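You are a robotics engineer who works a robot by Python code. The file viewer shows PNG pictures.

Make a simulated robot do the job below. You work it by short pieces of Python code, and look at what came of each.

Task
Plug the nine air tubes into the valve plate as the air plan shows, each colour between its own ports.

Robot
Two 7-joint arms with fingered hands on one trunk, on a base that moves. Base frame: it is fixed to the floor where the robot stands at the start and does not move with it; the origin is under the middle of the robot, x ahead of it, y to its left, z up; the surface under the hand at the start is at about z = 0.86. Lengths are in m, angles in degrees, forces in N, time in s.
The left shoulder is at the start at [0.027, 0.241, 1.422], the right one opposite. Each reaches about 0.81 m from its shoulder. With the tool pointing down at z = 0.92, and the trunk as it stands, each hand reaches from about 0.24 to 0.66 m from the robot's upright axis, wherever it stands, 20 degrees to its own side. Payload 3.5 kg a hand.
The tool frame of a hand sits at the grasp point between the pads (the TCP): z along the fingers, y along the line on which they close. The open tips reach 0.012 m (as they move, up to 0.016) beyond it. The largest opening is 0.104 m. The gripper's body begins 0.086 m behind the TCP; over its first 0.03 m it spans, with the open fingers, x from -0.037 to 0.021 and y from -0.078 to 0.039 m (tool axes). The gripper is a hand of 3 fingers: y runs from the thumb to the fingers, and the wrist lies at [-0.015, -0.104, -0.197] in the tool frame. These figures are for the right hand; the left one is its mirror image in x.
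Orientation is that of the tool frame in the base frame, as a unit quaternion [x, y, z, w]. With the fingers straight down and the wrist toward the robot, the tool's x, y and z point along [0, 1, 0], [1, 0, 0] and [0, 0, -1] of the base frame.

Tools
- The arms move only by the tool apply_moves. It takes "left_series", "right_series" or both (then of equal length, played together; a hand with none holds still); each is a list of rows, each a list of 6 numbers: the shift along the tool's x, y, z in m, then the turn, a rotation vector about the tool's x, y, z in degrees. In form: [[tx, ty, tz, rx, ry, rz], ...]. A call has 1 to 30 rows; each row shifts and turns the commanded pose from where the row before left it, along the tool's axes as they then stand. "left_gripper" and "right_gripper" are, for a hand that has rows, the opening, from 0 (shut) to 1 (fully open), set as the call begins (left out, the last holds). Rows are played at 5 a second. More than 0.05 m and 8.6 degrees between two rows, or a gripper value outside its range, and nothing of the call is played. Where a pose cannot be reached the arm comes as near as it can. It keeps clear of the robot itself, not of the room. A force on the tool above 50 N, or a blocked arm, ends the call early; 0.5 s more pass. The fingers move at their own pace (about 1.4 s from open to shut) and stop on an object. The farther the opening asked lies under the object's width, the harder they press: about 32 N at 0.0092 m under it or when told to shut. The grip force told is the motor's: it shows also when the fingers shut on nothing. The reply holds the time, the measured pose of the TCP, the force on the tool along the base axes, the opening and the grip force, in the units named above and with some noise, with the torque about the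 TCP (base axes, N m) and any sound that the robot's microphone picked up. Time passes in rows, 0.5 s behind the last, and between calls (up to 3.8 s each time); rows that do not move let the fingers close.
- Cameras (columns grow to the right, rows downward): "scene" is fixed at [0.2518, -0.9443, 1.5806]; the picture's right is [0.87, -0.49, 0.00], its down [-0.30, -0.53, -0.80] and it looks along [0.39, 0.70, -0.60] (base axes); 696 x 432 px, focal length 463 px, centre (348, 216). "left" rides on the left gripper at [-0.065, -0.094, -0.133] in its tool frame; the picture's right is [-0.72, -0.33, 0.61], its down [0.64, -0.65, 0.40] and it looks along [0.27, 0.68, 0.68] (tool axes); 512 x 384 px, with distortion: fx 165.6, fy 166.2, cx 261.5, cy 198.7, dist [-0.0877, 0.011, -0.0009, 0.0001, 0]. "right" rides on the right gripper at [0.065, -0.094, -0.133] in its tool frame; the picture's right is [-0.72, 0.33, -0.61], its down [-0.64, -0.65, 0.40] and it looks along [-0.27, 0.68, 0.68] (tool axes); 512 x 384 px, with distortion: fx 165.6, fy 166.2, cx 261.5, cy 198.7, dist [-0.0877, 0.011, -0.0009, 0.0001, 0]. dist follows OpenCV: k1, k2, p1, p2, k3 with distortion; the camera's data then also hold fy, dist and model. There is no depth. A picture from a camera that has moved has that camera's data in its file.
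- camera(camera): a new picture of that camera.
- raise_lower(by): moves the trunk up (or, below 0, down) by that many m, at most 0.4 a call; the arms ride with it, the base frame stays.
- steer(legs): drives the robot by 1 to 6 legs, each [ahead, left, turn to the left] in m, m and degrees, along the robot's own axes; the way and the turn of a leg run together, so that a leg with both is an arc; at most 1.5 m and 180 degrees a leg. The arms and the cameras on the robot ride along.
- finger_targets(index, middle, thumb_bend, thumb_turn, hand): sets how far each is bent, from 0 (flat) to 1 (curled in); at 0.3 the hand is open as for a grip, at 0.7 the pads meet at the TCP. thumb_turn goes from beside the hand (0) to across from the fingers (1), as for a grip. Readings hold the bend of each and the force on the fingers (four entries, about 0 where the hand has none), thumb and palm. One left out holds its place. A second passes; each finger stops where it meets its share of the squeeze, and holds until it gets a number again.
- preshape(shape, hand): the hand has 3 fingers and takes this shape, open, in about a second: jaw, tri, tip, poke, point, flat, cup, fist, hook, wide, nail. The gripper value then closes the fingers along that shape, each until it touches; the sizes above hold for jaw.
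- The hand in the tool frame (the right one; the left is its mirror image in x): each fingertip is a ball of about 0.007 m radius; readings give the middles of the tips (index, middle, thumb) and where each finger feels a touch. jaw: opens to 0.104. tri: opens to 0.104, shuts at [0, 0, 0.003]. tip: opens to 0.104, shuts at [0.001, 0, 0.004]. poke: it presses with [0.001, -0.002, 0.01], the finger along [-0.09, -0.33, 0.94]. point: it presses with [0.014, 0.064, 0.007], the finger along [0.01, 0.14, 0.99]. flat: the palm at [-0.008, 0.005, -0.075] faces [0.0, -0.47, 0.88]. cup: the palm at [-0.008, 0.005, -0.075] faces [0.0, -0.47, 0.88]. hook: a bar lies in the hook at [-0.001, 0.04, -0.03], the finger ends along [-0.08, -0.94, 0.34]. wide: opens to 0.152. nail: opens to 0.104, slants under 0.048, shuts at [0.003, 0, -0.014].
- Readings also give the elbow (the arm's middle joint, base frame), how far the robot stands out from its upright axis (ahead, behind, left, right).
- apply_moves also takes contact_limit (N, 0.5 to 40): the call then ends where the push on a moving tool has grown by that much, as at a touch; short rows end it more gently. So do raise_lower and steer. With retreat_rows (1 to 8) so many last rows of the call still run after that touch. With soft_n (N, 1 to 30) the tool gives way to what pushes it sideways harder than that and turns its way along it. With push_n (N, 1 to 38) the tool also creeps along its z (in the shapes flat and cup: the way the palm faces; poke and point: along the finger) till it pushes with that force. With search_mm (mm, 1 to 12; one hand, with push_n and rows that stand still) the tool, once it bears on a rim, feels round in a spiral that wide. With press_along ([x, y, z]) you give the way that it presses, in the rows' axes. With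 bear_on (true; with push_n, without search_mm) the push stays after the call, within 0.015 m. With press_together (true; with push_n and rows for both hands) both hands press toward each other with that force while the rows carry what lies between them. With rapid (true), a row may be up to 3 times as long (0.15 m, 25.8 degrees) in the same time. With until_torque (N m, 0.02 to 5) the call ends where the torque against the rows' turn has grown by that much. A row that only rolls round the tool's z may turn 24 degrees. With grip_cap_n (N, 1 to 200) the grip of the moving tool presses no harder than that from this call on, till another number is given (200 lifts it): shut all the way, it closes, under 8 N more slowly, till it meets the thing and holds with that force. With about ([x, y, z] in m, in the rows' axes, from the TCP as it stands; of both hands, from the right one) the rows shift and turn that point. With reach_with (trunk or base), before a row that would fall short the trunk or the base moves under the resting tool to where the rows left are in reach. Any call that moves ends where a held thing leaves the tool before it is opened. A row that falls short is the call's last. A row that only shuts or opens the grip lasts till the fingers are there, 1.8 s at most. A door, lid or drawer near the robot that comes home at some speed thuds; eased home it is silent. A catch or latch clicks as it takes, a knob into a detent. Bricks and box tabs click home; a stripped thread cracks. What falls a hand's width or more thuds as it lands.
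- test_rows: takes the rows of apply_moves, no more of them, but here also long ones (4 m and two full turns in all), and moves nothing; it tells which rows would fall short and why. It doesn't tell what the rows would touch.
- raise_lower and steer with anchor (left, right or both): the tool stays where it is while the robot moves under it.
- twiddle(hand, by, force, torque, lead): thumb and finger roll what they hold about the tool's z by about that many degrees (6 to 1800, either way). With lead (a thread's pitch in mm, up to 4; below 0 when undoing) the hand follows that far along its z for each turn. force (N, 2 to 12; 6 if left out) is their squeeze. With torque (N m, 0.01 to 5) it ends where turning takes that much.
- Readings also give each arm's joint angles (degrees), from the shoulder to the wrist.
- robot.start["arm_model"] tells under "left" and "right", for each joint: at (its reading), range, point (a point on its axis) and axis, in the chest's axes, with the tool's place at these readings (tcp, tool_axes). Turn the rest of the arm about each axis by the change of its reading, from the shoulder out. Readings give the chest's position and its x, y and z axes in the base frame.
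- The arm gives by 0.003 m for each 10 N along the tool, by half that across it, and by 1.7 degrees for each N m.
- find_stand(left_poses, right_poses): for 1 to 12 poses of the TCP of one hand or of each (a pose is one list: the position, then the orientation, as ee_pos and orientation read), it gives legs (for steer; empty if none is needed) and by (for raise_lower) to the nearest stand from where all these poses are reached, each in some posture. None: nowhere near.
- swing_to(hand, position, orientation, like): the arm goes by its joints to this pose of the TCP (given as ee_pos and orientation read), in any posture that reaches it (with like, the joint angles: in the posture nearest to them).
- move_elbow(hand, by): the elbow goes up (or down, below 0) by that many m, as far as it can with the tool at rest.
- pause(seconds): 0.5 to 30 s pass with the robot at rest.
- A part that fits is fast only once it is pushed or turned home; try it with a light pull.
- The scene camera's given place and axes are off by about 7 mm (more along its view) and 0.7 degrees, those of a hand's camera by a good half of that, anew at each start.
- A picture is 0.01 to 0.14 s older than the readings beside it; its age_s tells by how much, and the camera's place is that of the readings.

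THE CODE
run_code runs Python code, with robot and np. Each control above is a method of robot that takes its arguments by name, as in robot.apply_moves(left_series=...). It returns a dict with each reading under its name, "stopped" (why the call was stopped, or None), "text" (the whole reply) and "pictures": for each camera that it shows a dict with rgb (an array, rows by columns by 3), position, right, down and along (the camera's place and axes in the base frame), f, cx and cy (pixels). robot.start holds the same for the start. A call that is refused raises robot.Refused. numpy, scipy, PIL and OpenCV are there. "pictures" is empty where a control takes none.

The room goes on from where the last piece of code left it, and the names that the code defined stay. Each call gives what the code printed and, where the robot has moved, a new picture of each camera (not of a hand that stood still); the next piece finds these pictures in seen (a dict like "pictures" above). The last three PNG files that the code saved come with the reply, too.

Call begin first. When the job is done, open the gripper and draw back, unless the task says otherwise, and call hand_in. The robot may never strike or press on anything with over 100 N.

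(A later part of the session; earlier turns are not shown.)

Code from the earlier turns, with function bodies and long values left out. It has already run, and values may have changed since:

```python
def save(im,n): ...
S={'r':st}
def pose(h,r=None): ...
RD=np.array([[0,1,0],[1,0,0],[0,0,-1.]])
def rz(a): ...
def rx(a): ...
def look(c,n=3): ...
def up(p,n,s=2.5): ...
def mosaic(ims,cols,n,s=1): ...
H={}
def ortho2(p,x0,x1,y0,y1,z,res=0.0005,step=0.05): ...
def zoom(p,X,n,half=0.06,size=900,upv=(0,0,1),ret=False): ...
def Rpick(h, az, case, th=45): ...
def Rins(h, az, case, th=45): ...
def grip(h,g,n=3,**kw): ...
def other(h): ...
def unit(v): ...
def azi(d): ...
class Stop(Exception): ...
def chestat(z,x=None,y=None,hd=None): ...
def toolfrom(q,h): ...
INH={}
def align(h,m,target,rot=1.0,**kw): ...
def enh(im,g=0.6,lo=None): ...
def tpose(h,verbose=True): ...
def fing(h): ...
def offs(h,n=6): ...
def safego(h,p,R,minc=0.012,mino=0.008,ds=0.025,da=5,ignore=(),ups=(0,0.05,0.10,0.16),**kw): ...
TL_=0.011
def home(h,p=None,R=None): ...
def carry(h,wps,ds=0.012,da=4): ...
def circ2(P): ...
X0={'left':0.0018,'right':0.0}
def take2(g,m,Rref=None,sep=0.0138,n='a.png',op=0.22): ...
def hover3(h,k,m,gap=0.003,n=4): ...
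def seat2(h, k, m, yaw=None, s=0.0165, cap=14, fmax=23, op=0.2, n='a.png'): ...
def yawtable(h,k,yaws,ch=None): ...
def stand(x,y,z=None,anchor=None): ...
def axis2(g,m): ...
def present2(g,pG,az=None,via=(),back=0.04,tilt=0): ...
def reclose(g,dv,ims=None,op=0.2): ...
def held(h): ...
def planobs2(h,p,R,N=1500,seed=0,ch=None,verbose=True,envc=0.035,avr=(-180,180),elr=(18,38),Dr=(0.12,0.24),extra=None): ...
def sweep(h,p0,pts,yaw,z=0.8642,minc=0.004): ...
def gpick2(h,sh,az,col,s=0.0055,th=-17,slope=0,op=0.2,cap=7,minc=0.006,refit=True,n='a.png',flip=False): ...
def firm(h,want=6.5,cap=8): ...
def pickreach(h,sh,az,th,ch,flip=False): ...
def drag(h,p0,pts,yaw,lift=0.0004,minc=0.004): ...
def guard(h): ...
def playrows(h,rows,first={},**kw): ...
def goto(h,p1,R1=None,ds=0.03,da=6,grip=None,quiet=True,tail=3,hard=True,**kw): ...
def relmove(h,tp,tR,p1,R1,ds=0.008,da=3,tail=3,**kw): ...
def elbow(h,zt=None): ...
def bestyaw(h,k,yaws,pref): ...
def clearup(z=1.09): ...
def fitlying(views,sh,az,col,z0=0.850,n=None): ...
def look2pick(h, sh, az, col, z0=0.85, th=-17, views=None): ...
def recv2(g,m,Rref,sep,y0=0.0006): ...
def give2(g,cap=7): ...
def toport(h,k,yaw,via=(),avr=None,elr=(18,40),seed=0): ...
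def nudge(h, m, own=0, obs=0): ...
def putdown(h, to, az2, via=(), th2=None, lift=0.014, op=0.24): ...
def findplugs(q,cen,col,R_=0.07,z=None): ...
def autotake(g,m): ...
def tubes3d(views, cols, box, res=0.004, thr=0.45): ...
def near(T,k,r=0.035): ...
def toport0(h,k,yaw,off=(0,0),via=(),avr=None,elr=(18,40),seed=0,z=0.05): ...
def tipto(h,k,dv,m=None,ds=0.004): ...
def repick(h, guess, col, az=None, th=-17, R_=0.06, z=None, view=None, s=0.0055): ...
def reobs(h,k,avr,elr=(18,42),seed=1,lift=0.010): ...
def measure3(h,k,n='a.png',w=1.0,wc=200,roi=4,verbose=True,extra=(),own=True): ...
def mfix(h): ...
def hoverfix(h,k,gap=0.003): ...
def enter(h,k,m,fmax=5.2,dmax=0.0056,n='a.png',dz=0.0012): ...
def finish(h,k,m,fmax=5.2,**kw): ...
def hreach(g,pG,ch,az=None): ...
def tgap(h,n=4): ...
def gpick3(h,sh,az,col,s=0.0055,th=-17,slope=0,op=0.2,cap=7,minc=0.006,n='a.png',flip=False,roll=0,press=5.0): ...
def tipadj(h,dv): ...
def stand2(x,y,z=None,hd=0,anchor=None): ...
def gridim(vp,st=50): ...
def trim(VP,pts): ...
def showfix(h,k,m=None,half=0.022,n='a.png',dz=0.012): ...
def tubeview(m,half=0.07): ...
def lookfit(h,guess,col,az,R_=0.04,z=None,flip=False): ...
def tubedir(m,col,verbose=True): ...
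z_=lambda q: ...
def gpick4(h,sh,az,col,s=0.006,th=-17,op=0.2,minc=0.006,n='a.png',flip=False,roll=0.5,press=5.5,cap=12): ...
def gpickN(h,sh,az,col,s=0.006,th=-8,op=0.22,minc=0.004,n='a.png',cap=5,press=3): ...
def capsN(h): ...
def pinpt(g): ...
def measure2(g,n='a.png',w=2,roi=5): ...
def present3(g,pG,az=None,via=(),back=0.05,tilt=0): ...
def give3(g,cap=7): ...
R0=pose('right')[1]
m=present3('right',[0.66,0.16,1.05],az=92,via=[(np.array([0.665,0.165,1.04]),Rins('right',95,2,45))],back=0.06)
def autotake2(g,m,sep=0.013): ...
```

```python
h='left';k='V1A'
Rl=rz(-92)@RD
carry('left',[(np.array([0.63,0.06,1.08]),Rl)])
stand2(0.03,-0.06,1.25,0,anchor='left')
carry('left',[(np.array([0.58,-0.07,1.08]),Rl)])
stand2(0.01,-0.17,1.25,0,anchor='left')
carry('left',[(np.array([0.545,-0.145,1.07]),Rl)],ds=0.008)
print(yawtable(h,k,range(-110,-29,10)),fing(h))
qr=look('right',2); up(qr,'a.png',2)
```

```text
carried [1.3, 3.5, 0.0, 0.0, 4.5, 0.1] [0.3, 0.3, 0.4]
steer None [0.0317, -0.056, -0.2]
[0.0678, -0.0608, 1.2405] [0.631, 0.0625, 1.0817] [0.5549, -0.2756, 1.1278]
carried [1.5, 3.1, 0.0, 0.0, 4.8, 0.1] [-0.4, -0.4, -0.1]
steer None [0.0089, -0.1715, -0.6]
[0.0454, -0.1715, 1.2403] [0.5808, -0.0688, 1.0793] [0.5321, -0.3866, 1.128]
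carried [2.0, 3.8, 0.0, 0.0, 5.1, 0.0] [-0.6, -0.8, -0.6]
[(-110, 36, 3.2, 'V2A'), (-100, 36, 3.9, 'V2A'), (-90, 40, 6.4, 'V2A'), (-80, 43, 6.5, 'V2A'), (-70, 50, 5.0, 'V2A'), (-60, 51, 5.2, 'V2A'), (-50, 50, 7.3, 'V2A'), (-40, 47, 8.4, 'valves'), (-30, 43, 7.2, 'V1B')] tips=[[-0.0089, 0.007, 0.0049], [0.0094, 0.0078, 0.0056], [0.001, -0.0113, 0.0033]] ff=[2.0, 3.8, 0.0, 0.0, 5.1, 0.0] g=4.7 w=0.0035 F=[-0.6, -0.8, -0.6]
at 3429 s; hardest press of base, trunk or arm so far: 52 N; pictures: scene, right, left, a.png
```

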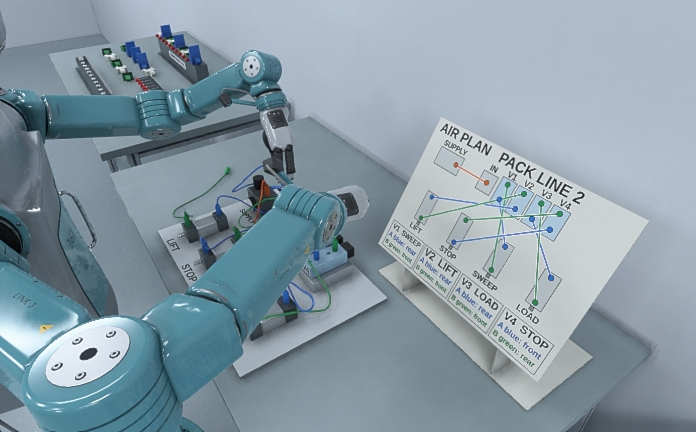

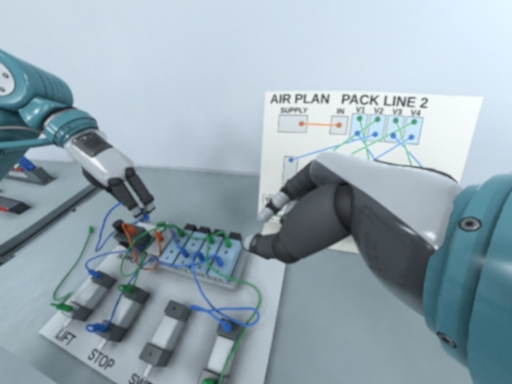

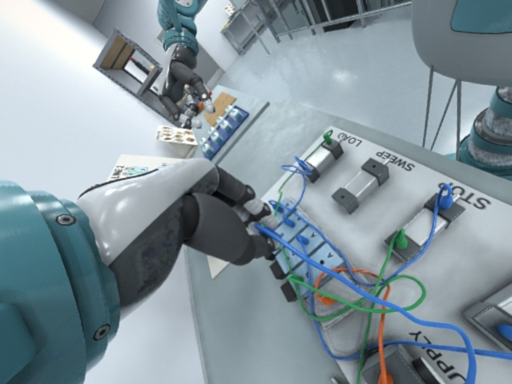

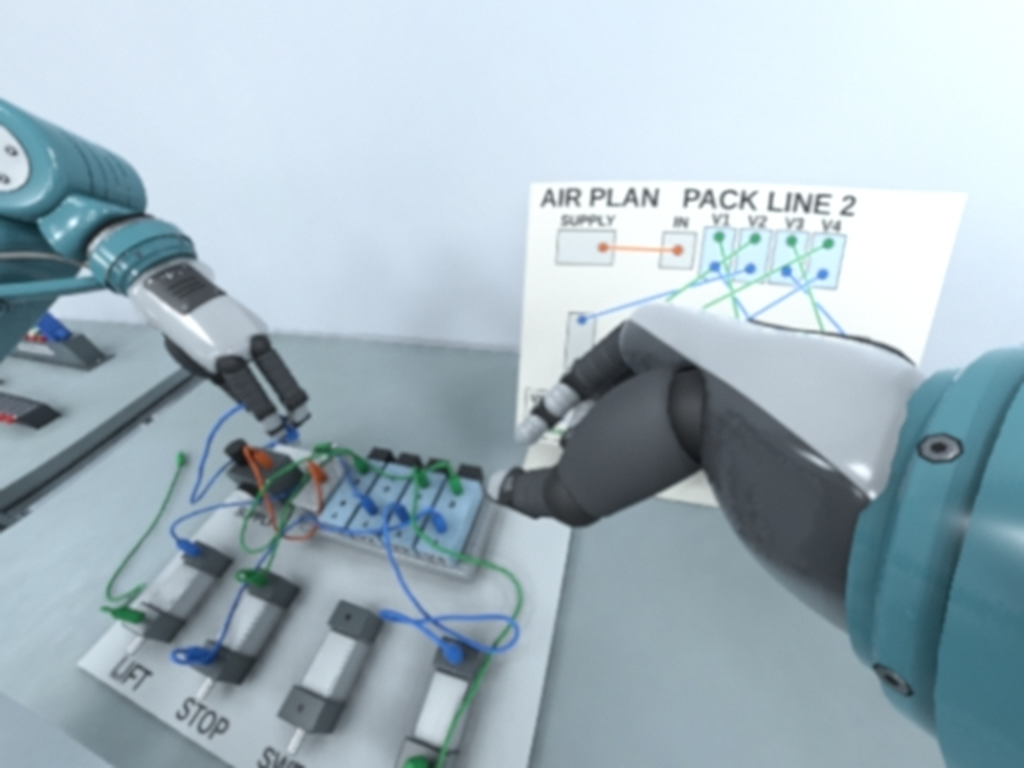

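```python
grip(h,0.0,2,grip_cap_n=8)
m=toport0(h,k,-83,avr=(50,140),z=0.09); m1=m
EX=[(m['qb'],m['tp'],m['tR'])]; OB1=toolfrom(m['qb'],'right'); az1=azi(m['tip']-m['qb']['position']); print('az1',az1)
p_,R_=pose(h)
ob=planobs3(h,p_,R_,avr=(-25,az1-45),elr=(8,30),N=1500,seed=1,Dr=(0.12,0.26),azo_=az1)
safego('right',ob[0],ob[1])
c=circ2(S['r'][h+'_fingertips']); INH[h]=(np.array([X0[h]+c[0]*1e-3,c[1]*1e-3-0.0005,0.0235]),np.array([0,0,1.]))
m=measure3(h,k,roi=6,n='a.png',extra=EX,own=False,w=0.5,wc=40)
mosaic([enh(zoom(q,H[k]+[0,0,0.02],None,0.06,520)['rgb']) for q in (m['qa'],m['qb'],m1['qb'])],3,'b.png')
T=tubes3d([m['qa'],m['qb'],m1['qb']],['g','b','o'],((0.50,0.60),(-0.18,-0.07),(0.922,0.968)),res=0.002); near(T,k,0.04)
```

```text
obs score 0.478 av 56 (own -49) el 28 D 0.236 nf 10 margin 35 [ 0.5923 -0.2651  1.0153] [ 0.71 -0.28 -0.65] 12
carried [2.2, 3.8, 0.0, 0.1, 5.4, 0.0] [-0.8, 0.6, -1.0]
pnp 10 7 d [ 0.093  0.072 -0.993] rms 0.173 inhand [ 4.2 -2.2 23.5] [ 0.104 -0.061  0.993] circ [ 0.6 -0.1 11.8] tip-hole [ 0.9  4.8 55.6]
az1 56.395690103953356
obs score 0.273 av -13 (own 56) el 21 D 0.156 nf 14 margin 16 [ 0.4601 -0.2356  0.9545] [-0.13 -0.44 -0.89] 471
pnp 9 11 d [ 0.176  0.039 -0.984] rms 0.103 inhand [ 3.8 -0.5 22.8] [ 0.182 -0.018  0.983] circ [-0.3 -0.5 11.4] tip-hole [ 1.7  2.8 56.4]
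V1A g [[39, 0, 28]]
V1A b [[15, -8, 16], [5, -22, 24], [23, 2, 10], [19, -20, 8], [-3, -30, 34], [31, 12, 4], [-29, -16, 2], [-35, 0, 2]]
V1A o [[1, 20, 20], [1, 22, 34], [-9, 20, 10], [7, 28, 46]]
at 3442 s; hardest press of base, trunk or arm so far: 52 N; pictures: scene, right, left, a.png, b.png
```

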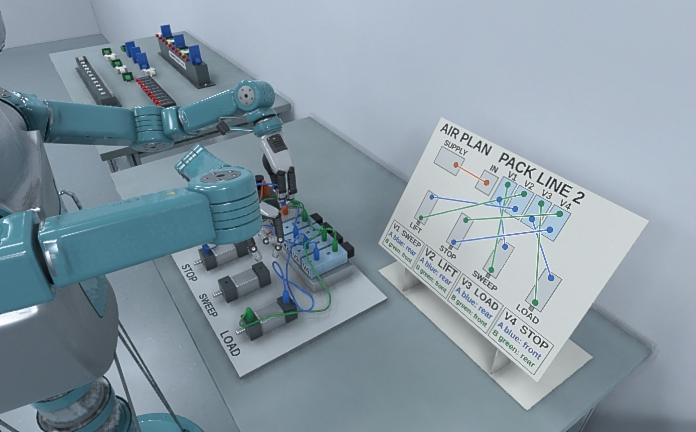

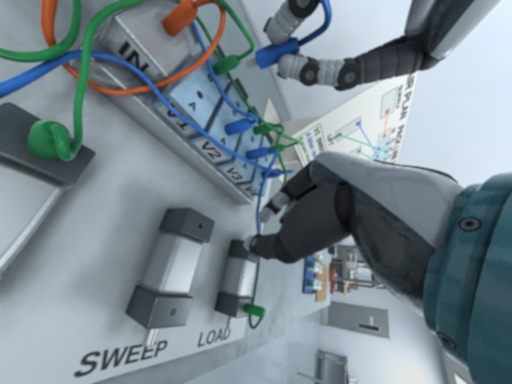

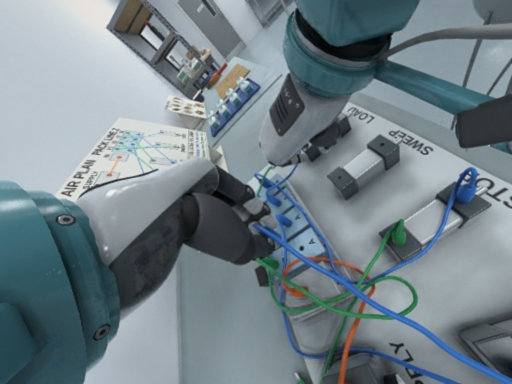

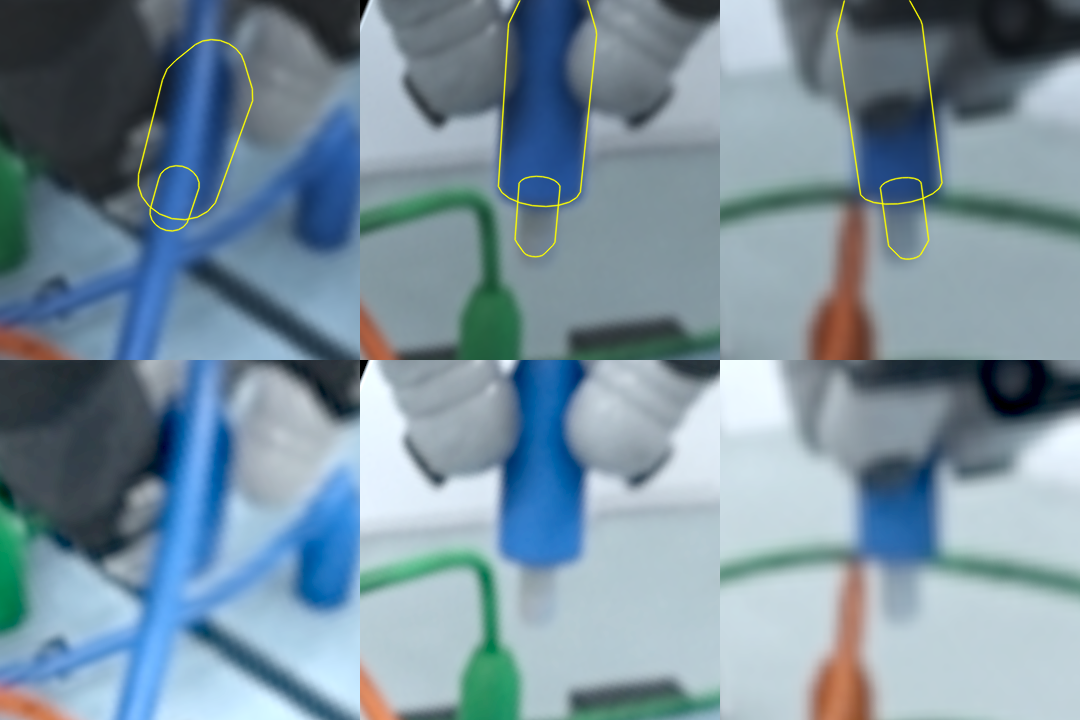

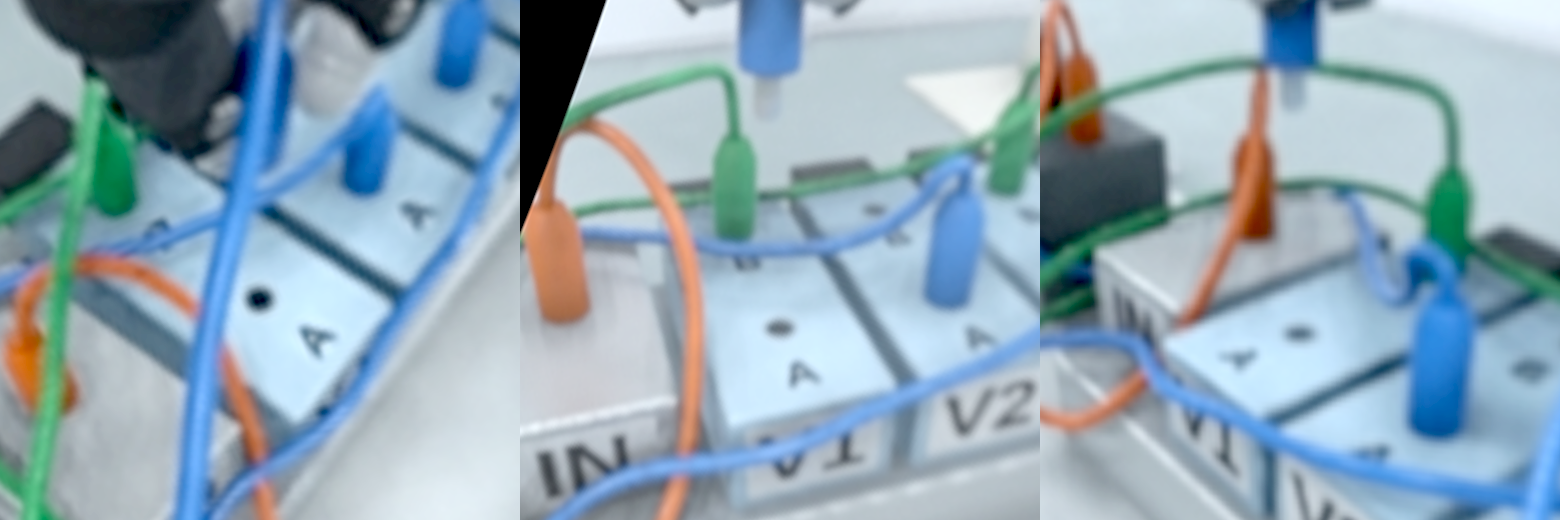

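```python
VP=[zoom(q,m['sh']-0.001*m['d'],None,0.026,360) for q in (m['qa'],m['qb'],EX[0][0])]
T,e1=trim(VP,[None,(177,260),(180,259)]); Sh,e3=trim(VP,[None,(181,193),(179,193)])
print((T-H[k])*1e3,e1,(Sh-H[k])*1e3,e3,unit(T-Sh),np.linalg.norm(T-Sh))
d=unit(np.array([0.033,0.037,-1.0])); tip=T.copy(); tip[2]=Sh[2]-TL_; sh=tip-TL_*d
INH[h]=(m['tR'].T@(sh-m['tp']),m['tR'].T@d); print(INH[h])
ob=planobs3(h,H[k]+[0,0,0.04],pose(h)[1],avr=(-10,70),elr=(22,42),N=1800,seed=4,azo_=-60,Dr=(0.12,0.28))
safego('right',ob[0],ob[1])
m=mfix(h); align(h,m,H[k]+[-0.002,-0.004,0.035],rot=1.0)
tipto(h,k,[-2,-4,6.0],ds=0.004); print(S['r']['left_force'])
tipto(h,k,[0,0,3.0],ds=0.003); print(S['r']['left_force'],fing(h))
m=showfix(h,k,half=0.026,dz=0.012)
```

```text
[-0.175   2.6494 55.7037] [1.1093351313612234, 1.1169826663933218] [-0.6552  2.1189 66.1944] [0.1563902591766344, 0.15663004628766858] [ 0.0457  0.0505 -0.9977] 0.010515069426526602
(array([ 0.0035, -0.0004,  0.0238]), array([ 0.0401, -0.0335,  0.9986]))
obs score 0.388 av -4 (own -60) el 34 D 0.171 nf 13 margin 17 [ 0.4669 -0.2537  0.9417] [-0.11 -0.43 -0.9 ] 407
[-0.6, 0.4, -1.0]
[-0.1, -1.1, -1.1] tips=[[-0.0086, 0.0091, 0.0043], [0.0086, 0.0085, 0.0035], [-0.001, -0.0117, 0.0028]] ff=[2.2, 5.7, 0.0, 0.0, 6.1, 0.0] g=5.6 w=0.0051 F=[-0.1, -1.1, -1.1]
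pnp 9 9 tip [-0.4  0.4  2.3] [ 0.002  0.003 -1.   ]
at 3447 s; hardest press of base, trunk or arm so far: 52 N; pictures: scene, right, left, a.png
```

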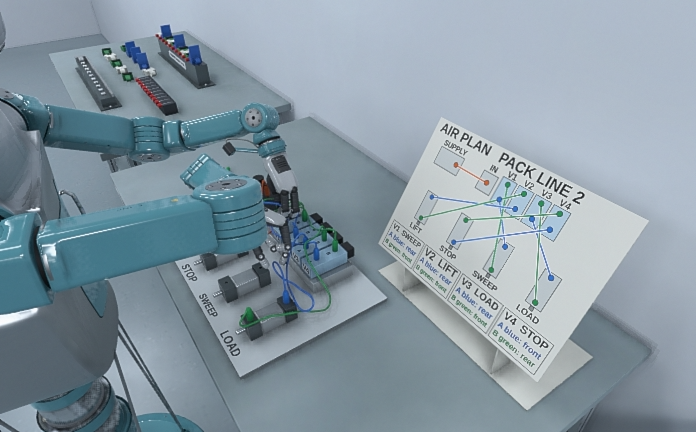

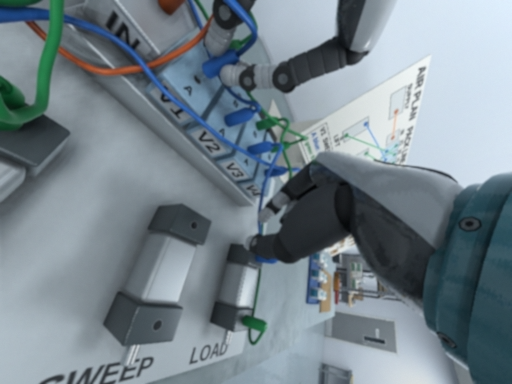

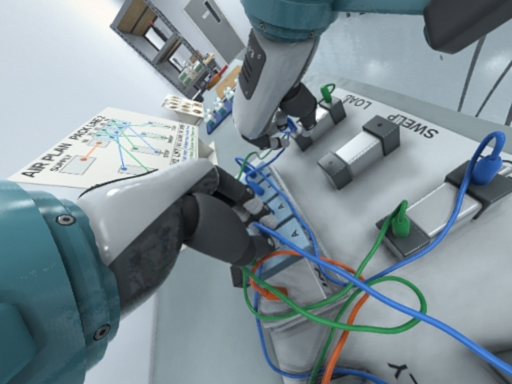

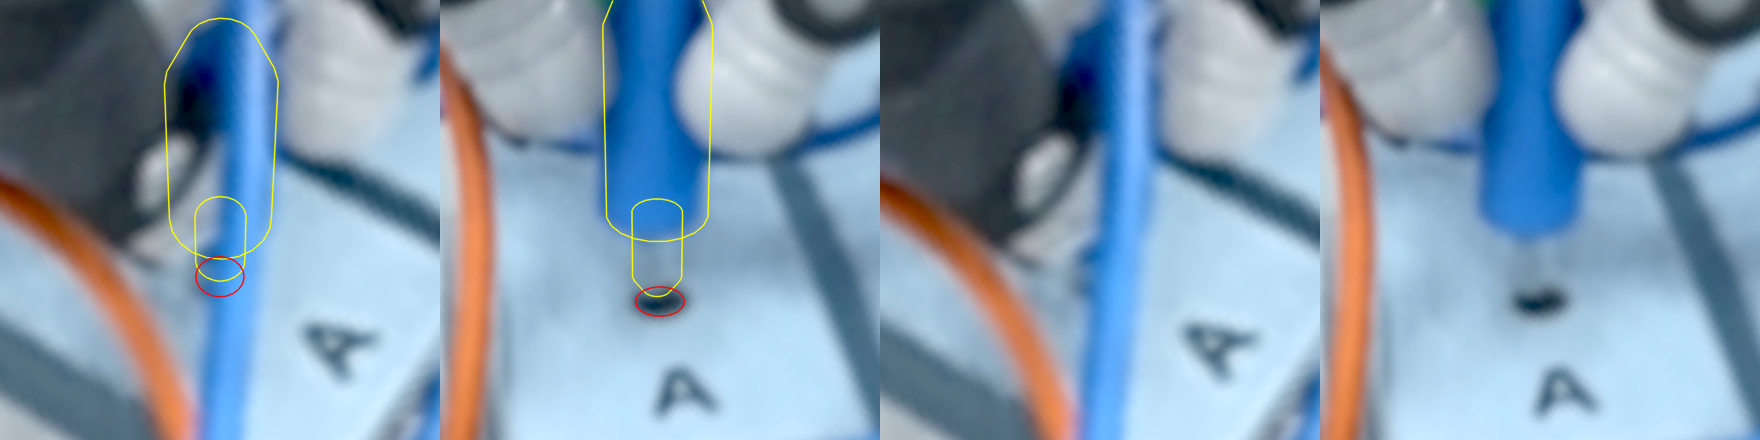

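```python
m=tipadj(h,-0.9*unit(np.cross(unit(m['tip']-m['qb']['position']),[0,0,1])))
m=hoverfix(h,k,gap=0.003)
safego('right',OB1[0]+[0,0,-0.015],OB1[1])
m=showfix(h,k,half=0.022,dz=0.010)
```

```text
pnp 7 5 tip [0.6 0.  3.5] [ 0.002  0.003 -1.   ]
at 3456 s; hardest press of base, trunk or arm so far: 52 N; pictures: scene, right, a.png
```

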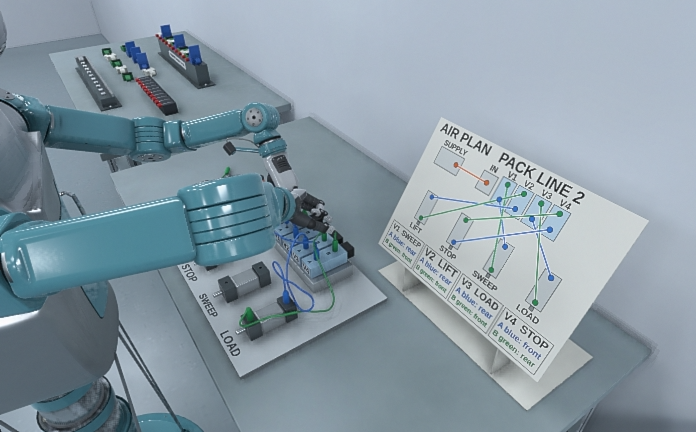

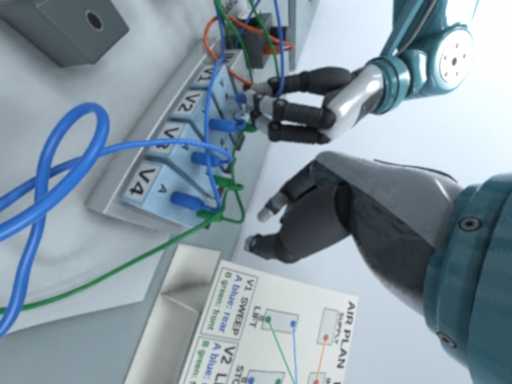

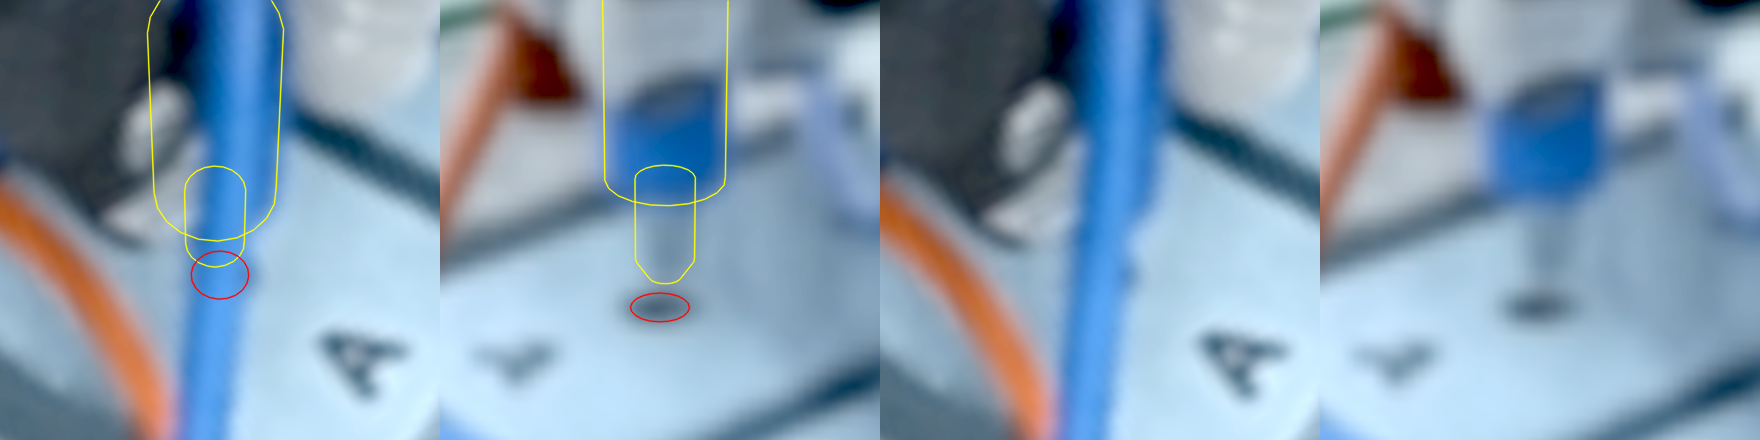

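```python
m=tipadj(h,[0.45,0,0.3])
m=finish(h,k,m,yaw=-83)
```

```text
[0.7, -1.0, 1.5] F0.0 | [-0.2, -0.3, 1.6] F-0.5 | [0.3, 0.8, 0.6] F-0.1 | [-0.3, -0.1, 0.6] F0.2 | [-0.2, -0.2, -1.1] F0.2 | [-0.1, -0.2, -2.1] F1.0 | [-0.3, -0.2, -2.9] F1.6 | [-0.3, -0.3, -3.7] F2.7 | [-0.1, -0.7, -4.4] F3.9 | [-0.6, -0.6, -5.6] F3.5 | [-0.1, -0.1, -6.1] F5.3 [] 
tips=[[-0.0092, 0.0059, 0.004], [0.0088, 0.0083, 0.005], [0.0015, -0.0096, 0.0029]] ff=[2.9, 5.6, 0.0, 0.0, 7.5, 0.0] g=8.3 w=0.0028 F=[0.2, -0.6, 5.0] [ 0.6  1.2 10.9]
at [-0.2  0.5 -0. ] [0.1, 0.1, 0.0, 0.0, 0.0, 0.1]
tips=[[-0.0092, 0.0087, 0.0042], [0.0098, 0.01, 0.0039], [-0.0004, -0.0104, 0.0042]] ff=[3.1, 2.2, 0.0, 0.0, 6.1, 0.0] g=4.9 w=0.0021 F=[-1.3, 0.4, 1.5] [ 0.8  1.7 12.2]
[-0.2, 0.8, 25.7] F[0.0, 0.8, -0.3] c[0.7, 2.7, 11.5] | [-0.2, 0.5, 25.0] F[-0.5, 1.7, 2.8] c[0.7, 3.1, 11.3] | [-0.3, 0.5, 25.1] F[-0.5, 0.6, 6.5] c[0.7, 3.2, 11.3] | [-0.2, 0.3, 24.8] F[-0.3, 1.0, 8.5] c[0.6, 3.3, 11.4] | [-0.1, 0.1, 24.5] F[-1.0, 2.7, 11.2] c[1.2, 2.9, 11.0] | [-0.4, -0.2, 23.7] F[0.3, 1.9, 14.2] c[1.2, 2.9, 11.0] | [-0.3, -0.4, 23.2] F[-0.5, 3.2, 17.3] c[1.2, 2.9, 11.0] | [-0.4, 0.3, 22.2] F[-0.6, 3.1, 18.4] c[1.2, 2.9, 11.0] | [-0.5, 0.7, 18.3] F[0.6, 3.2, 15.9] c[1.2, 2.9, 11.0]
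SNAP tips=[[-0.0083, 0.0086, 0.0039], [0.0104, 0.009, 0.0029], [0.0015, -0.0081, 0.0032]] ff=[12.1, 11.3, 0.0, 0.0, 17.1, 0.1] g=14.2 w=0.0031 F=[0.6, 3.2, 15.9]
shift None [0.5467, -0.1313, 1.0069] tips=[[-0.0076, 0.0197, 0.0042], [0.0088, 0.02, 0.0027], [-0.0001, -0.0206, 0.002]] ff=[0.0, 0.1, 0.1, 0.1, 0.0, 0.1] g=0.0 w=0.0279 F=[0.9, 1.4, 0.6] []
at 3486 s; hardest press of base, trunk or arm so far: 52 N; pictures: scene, left, b.png, a.png
```

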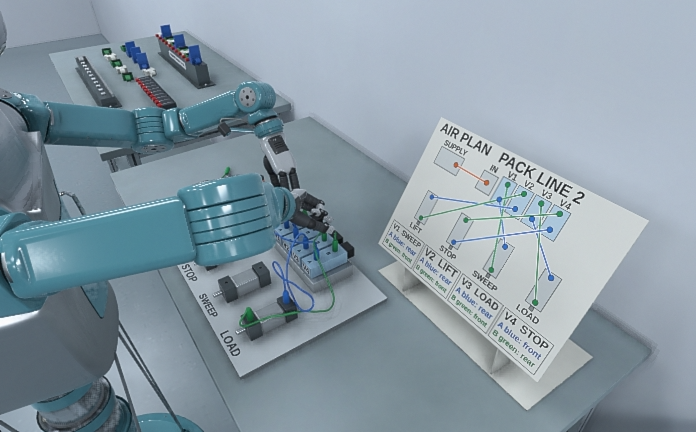

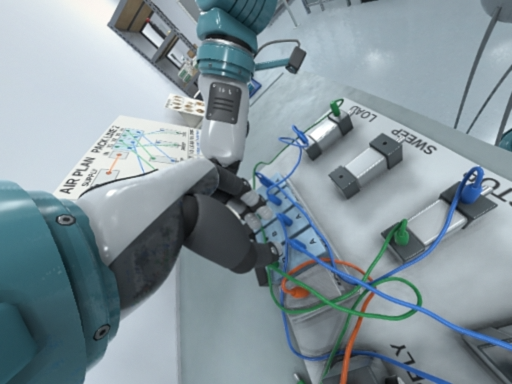

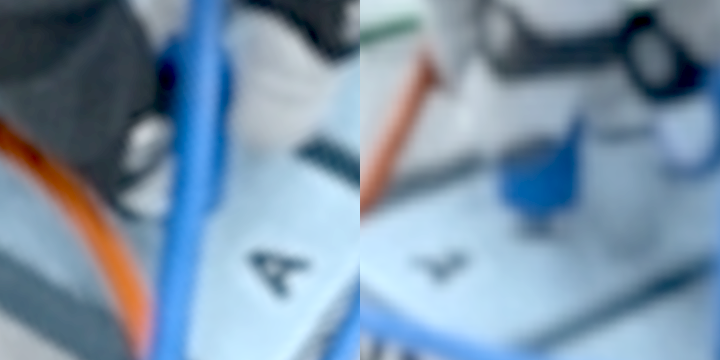

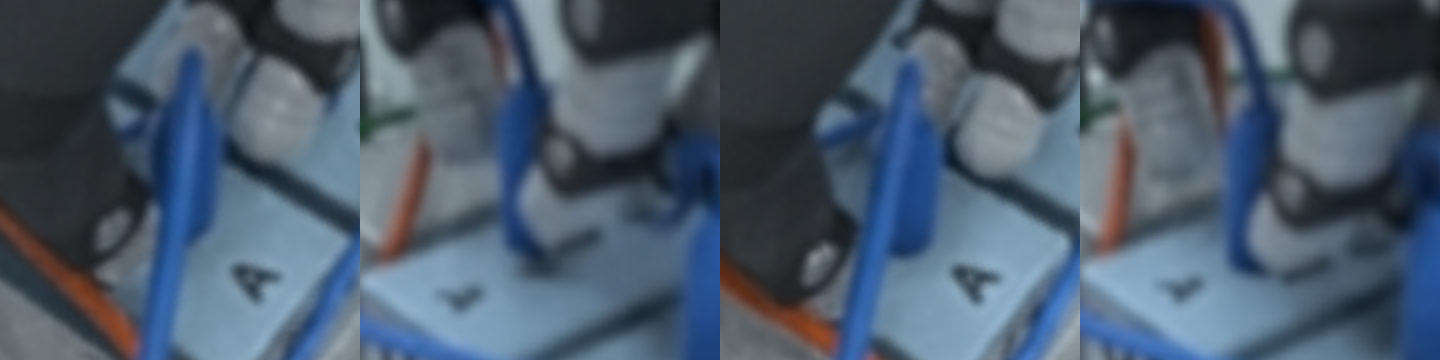

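```python
clearup(1.10)
home('right',[0.50,-0.40,1.13],Rins('right',80,2,60))
safego('left',[0.64,0.06,1.09],rz(-50)@RD)
ql=tpose('left',False)['qa']; up(ql,'b.png',2)
save(ortho2(ql,0.35,0.85,-0.15,0.4,0.856,res=0.0005),'a.png')
```

```text
elbow right None [0.2217, -0.6419, 1.1178] [51.4, 50.8, -20.0, 122.0, 61.8, -87.1, 64.0]
at 3498 s; hardest press of base, trunk or arm so far: 52 N; pictures: scene, right, left, b.png, a.png
```

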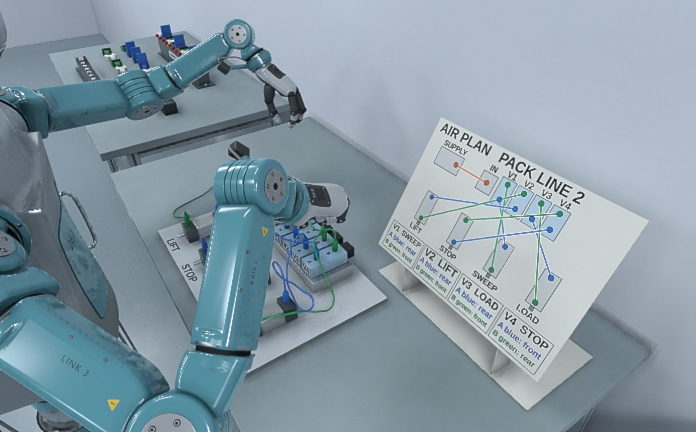

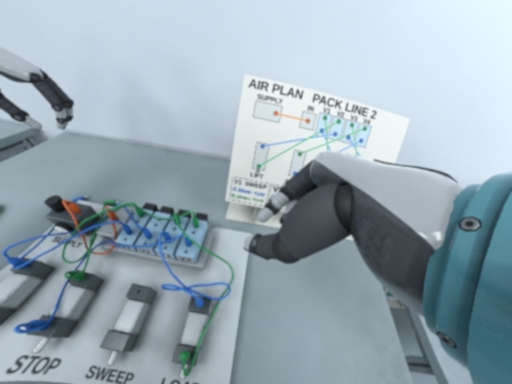

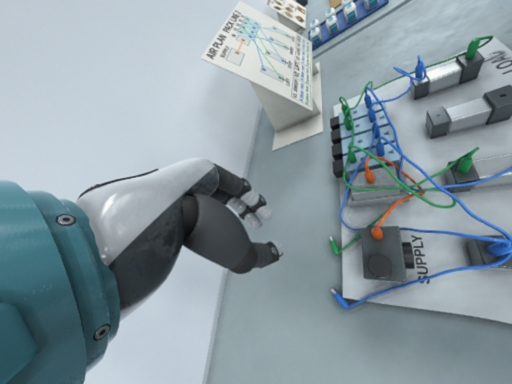

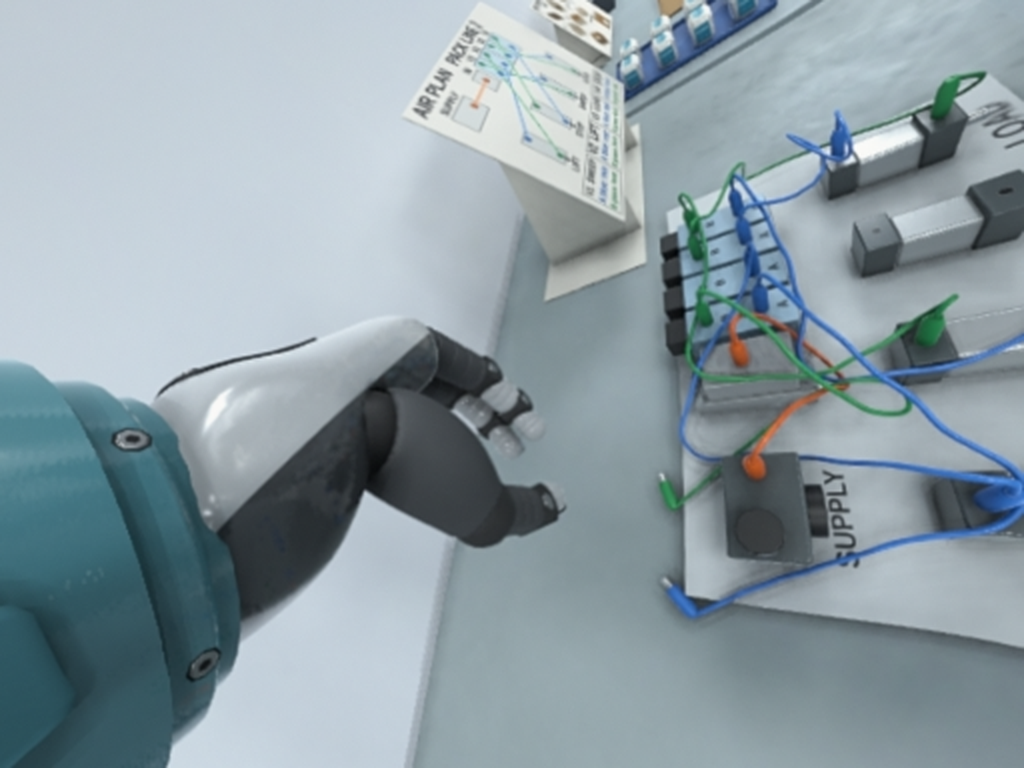

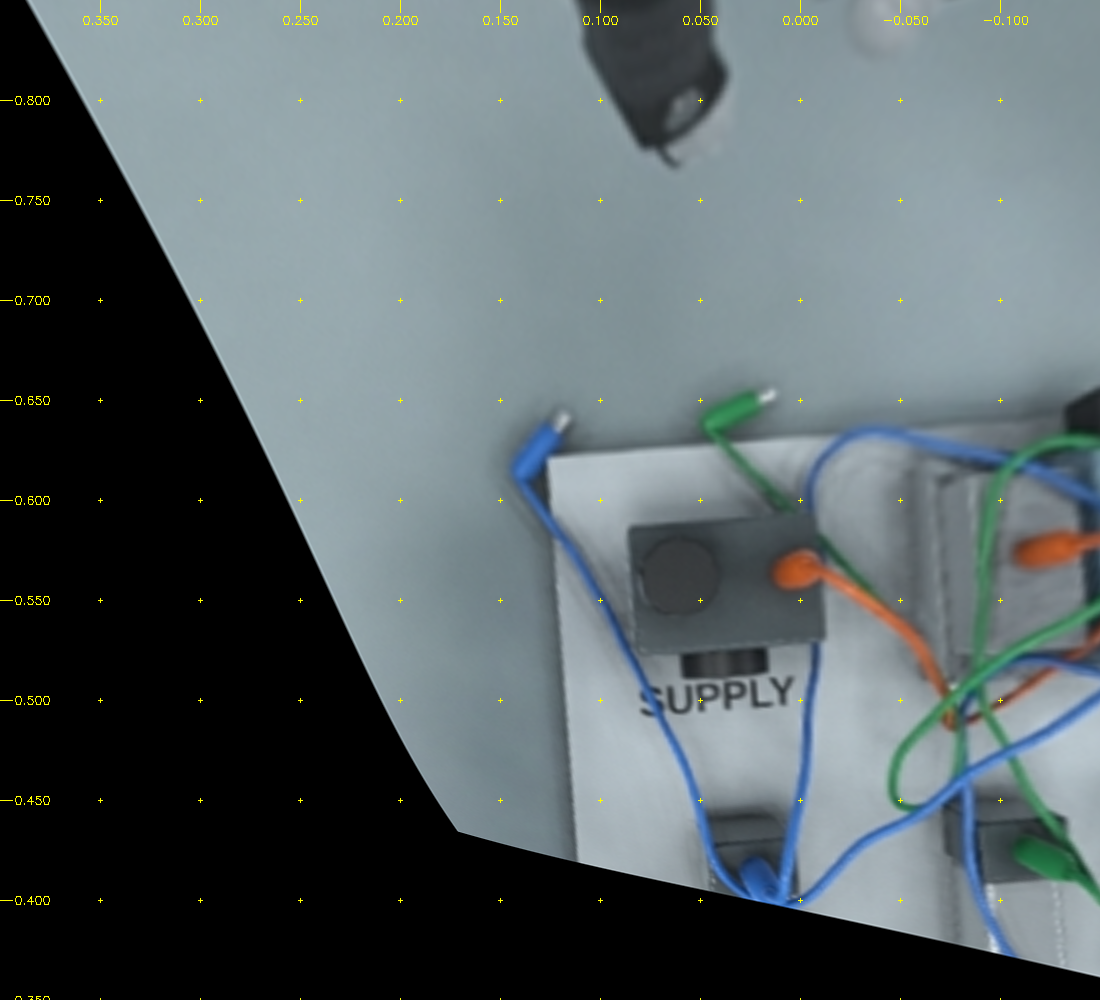

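```python
stand2(-0.02,0.0,1.26,0)
safego('left',[0.54,0.10,1.03],rz(-60)@rx(-15)@RD if False else Rins('left',-80,2,70))
safego('right',[0.50,-0.10,1.08],Rins('right',70,2,70))
ql=tpose('left',False)['qa']; qr=tpose('right',False)['qa']; print(ql['npnp'],qr['npnp'])
up(ql,'a.png',2); up(qr,'b.png',2)
mosaic([enh(zoom(q,[0.48,0.02,0.91],None,0.13,700)['rgb']) for q in (ql,qr)],2,'c.png'); print({k_:np.round(H[k_],3).tolist() for k_ in ('LIr','LIf','SUP','IN','STr','STf')})
```

```text
trunk None
steer None [-0.0198, 0.0048, -0.6]
[0.0102, 0.0037, 1.261] [0.6129, 0.2333, 1.1121] [0.4745, -0.2283, 1.1522]
7 4
{'LIr': [0.429, 0.031, 0.9], 'LIf': [0.35, 0.025, 0.9], 'SUP': [0.558, 0.021, 0.92], 'IN': [0.566, -0.079, 0.92], 'STr': [0.439, -0.089, 0.9], 'STf': [0.36, -0.095, 0.9]}
at 3507 s; hardest press of base, trunk or arm so far: 52 N; pictures: scene, right, left, a.png, b.png, c.png
```

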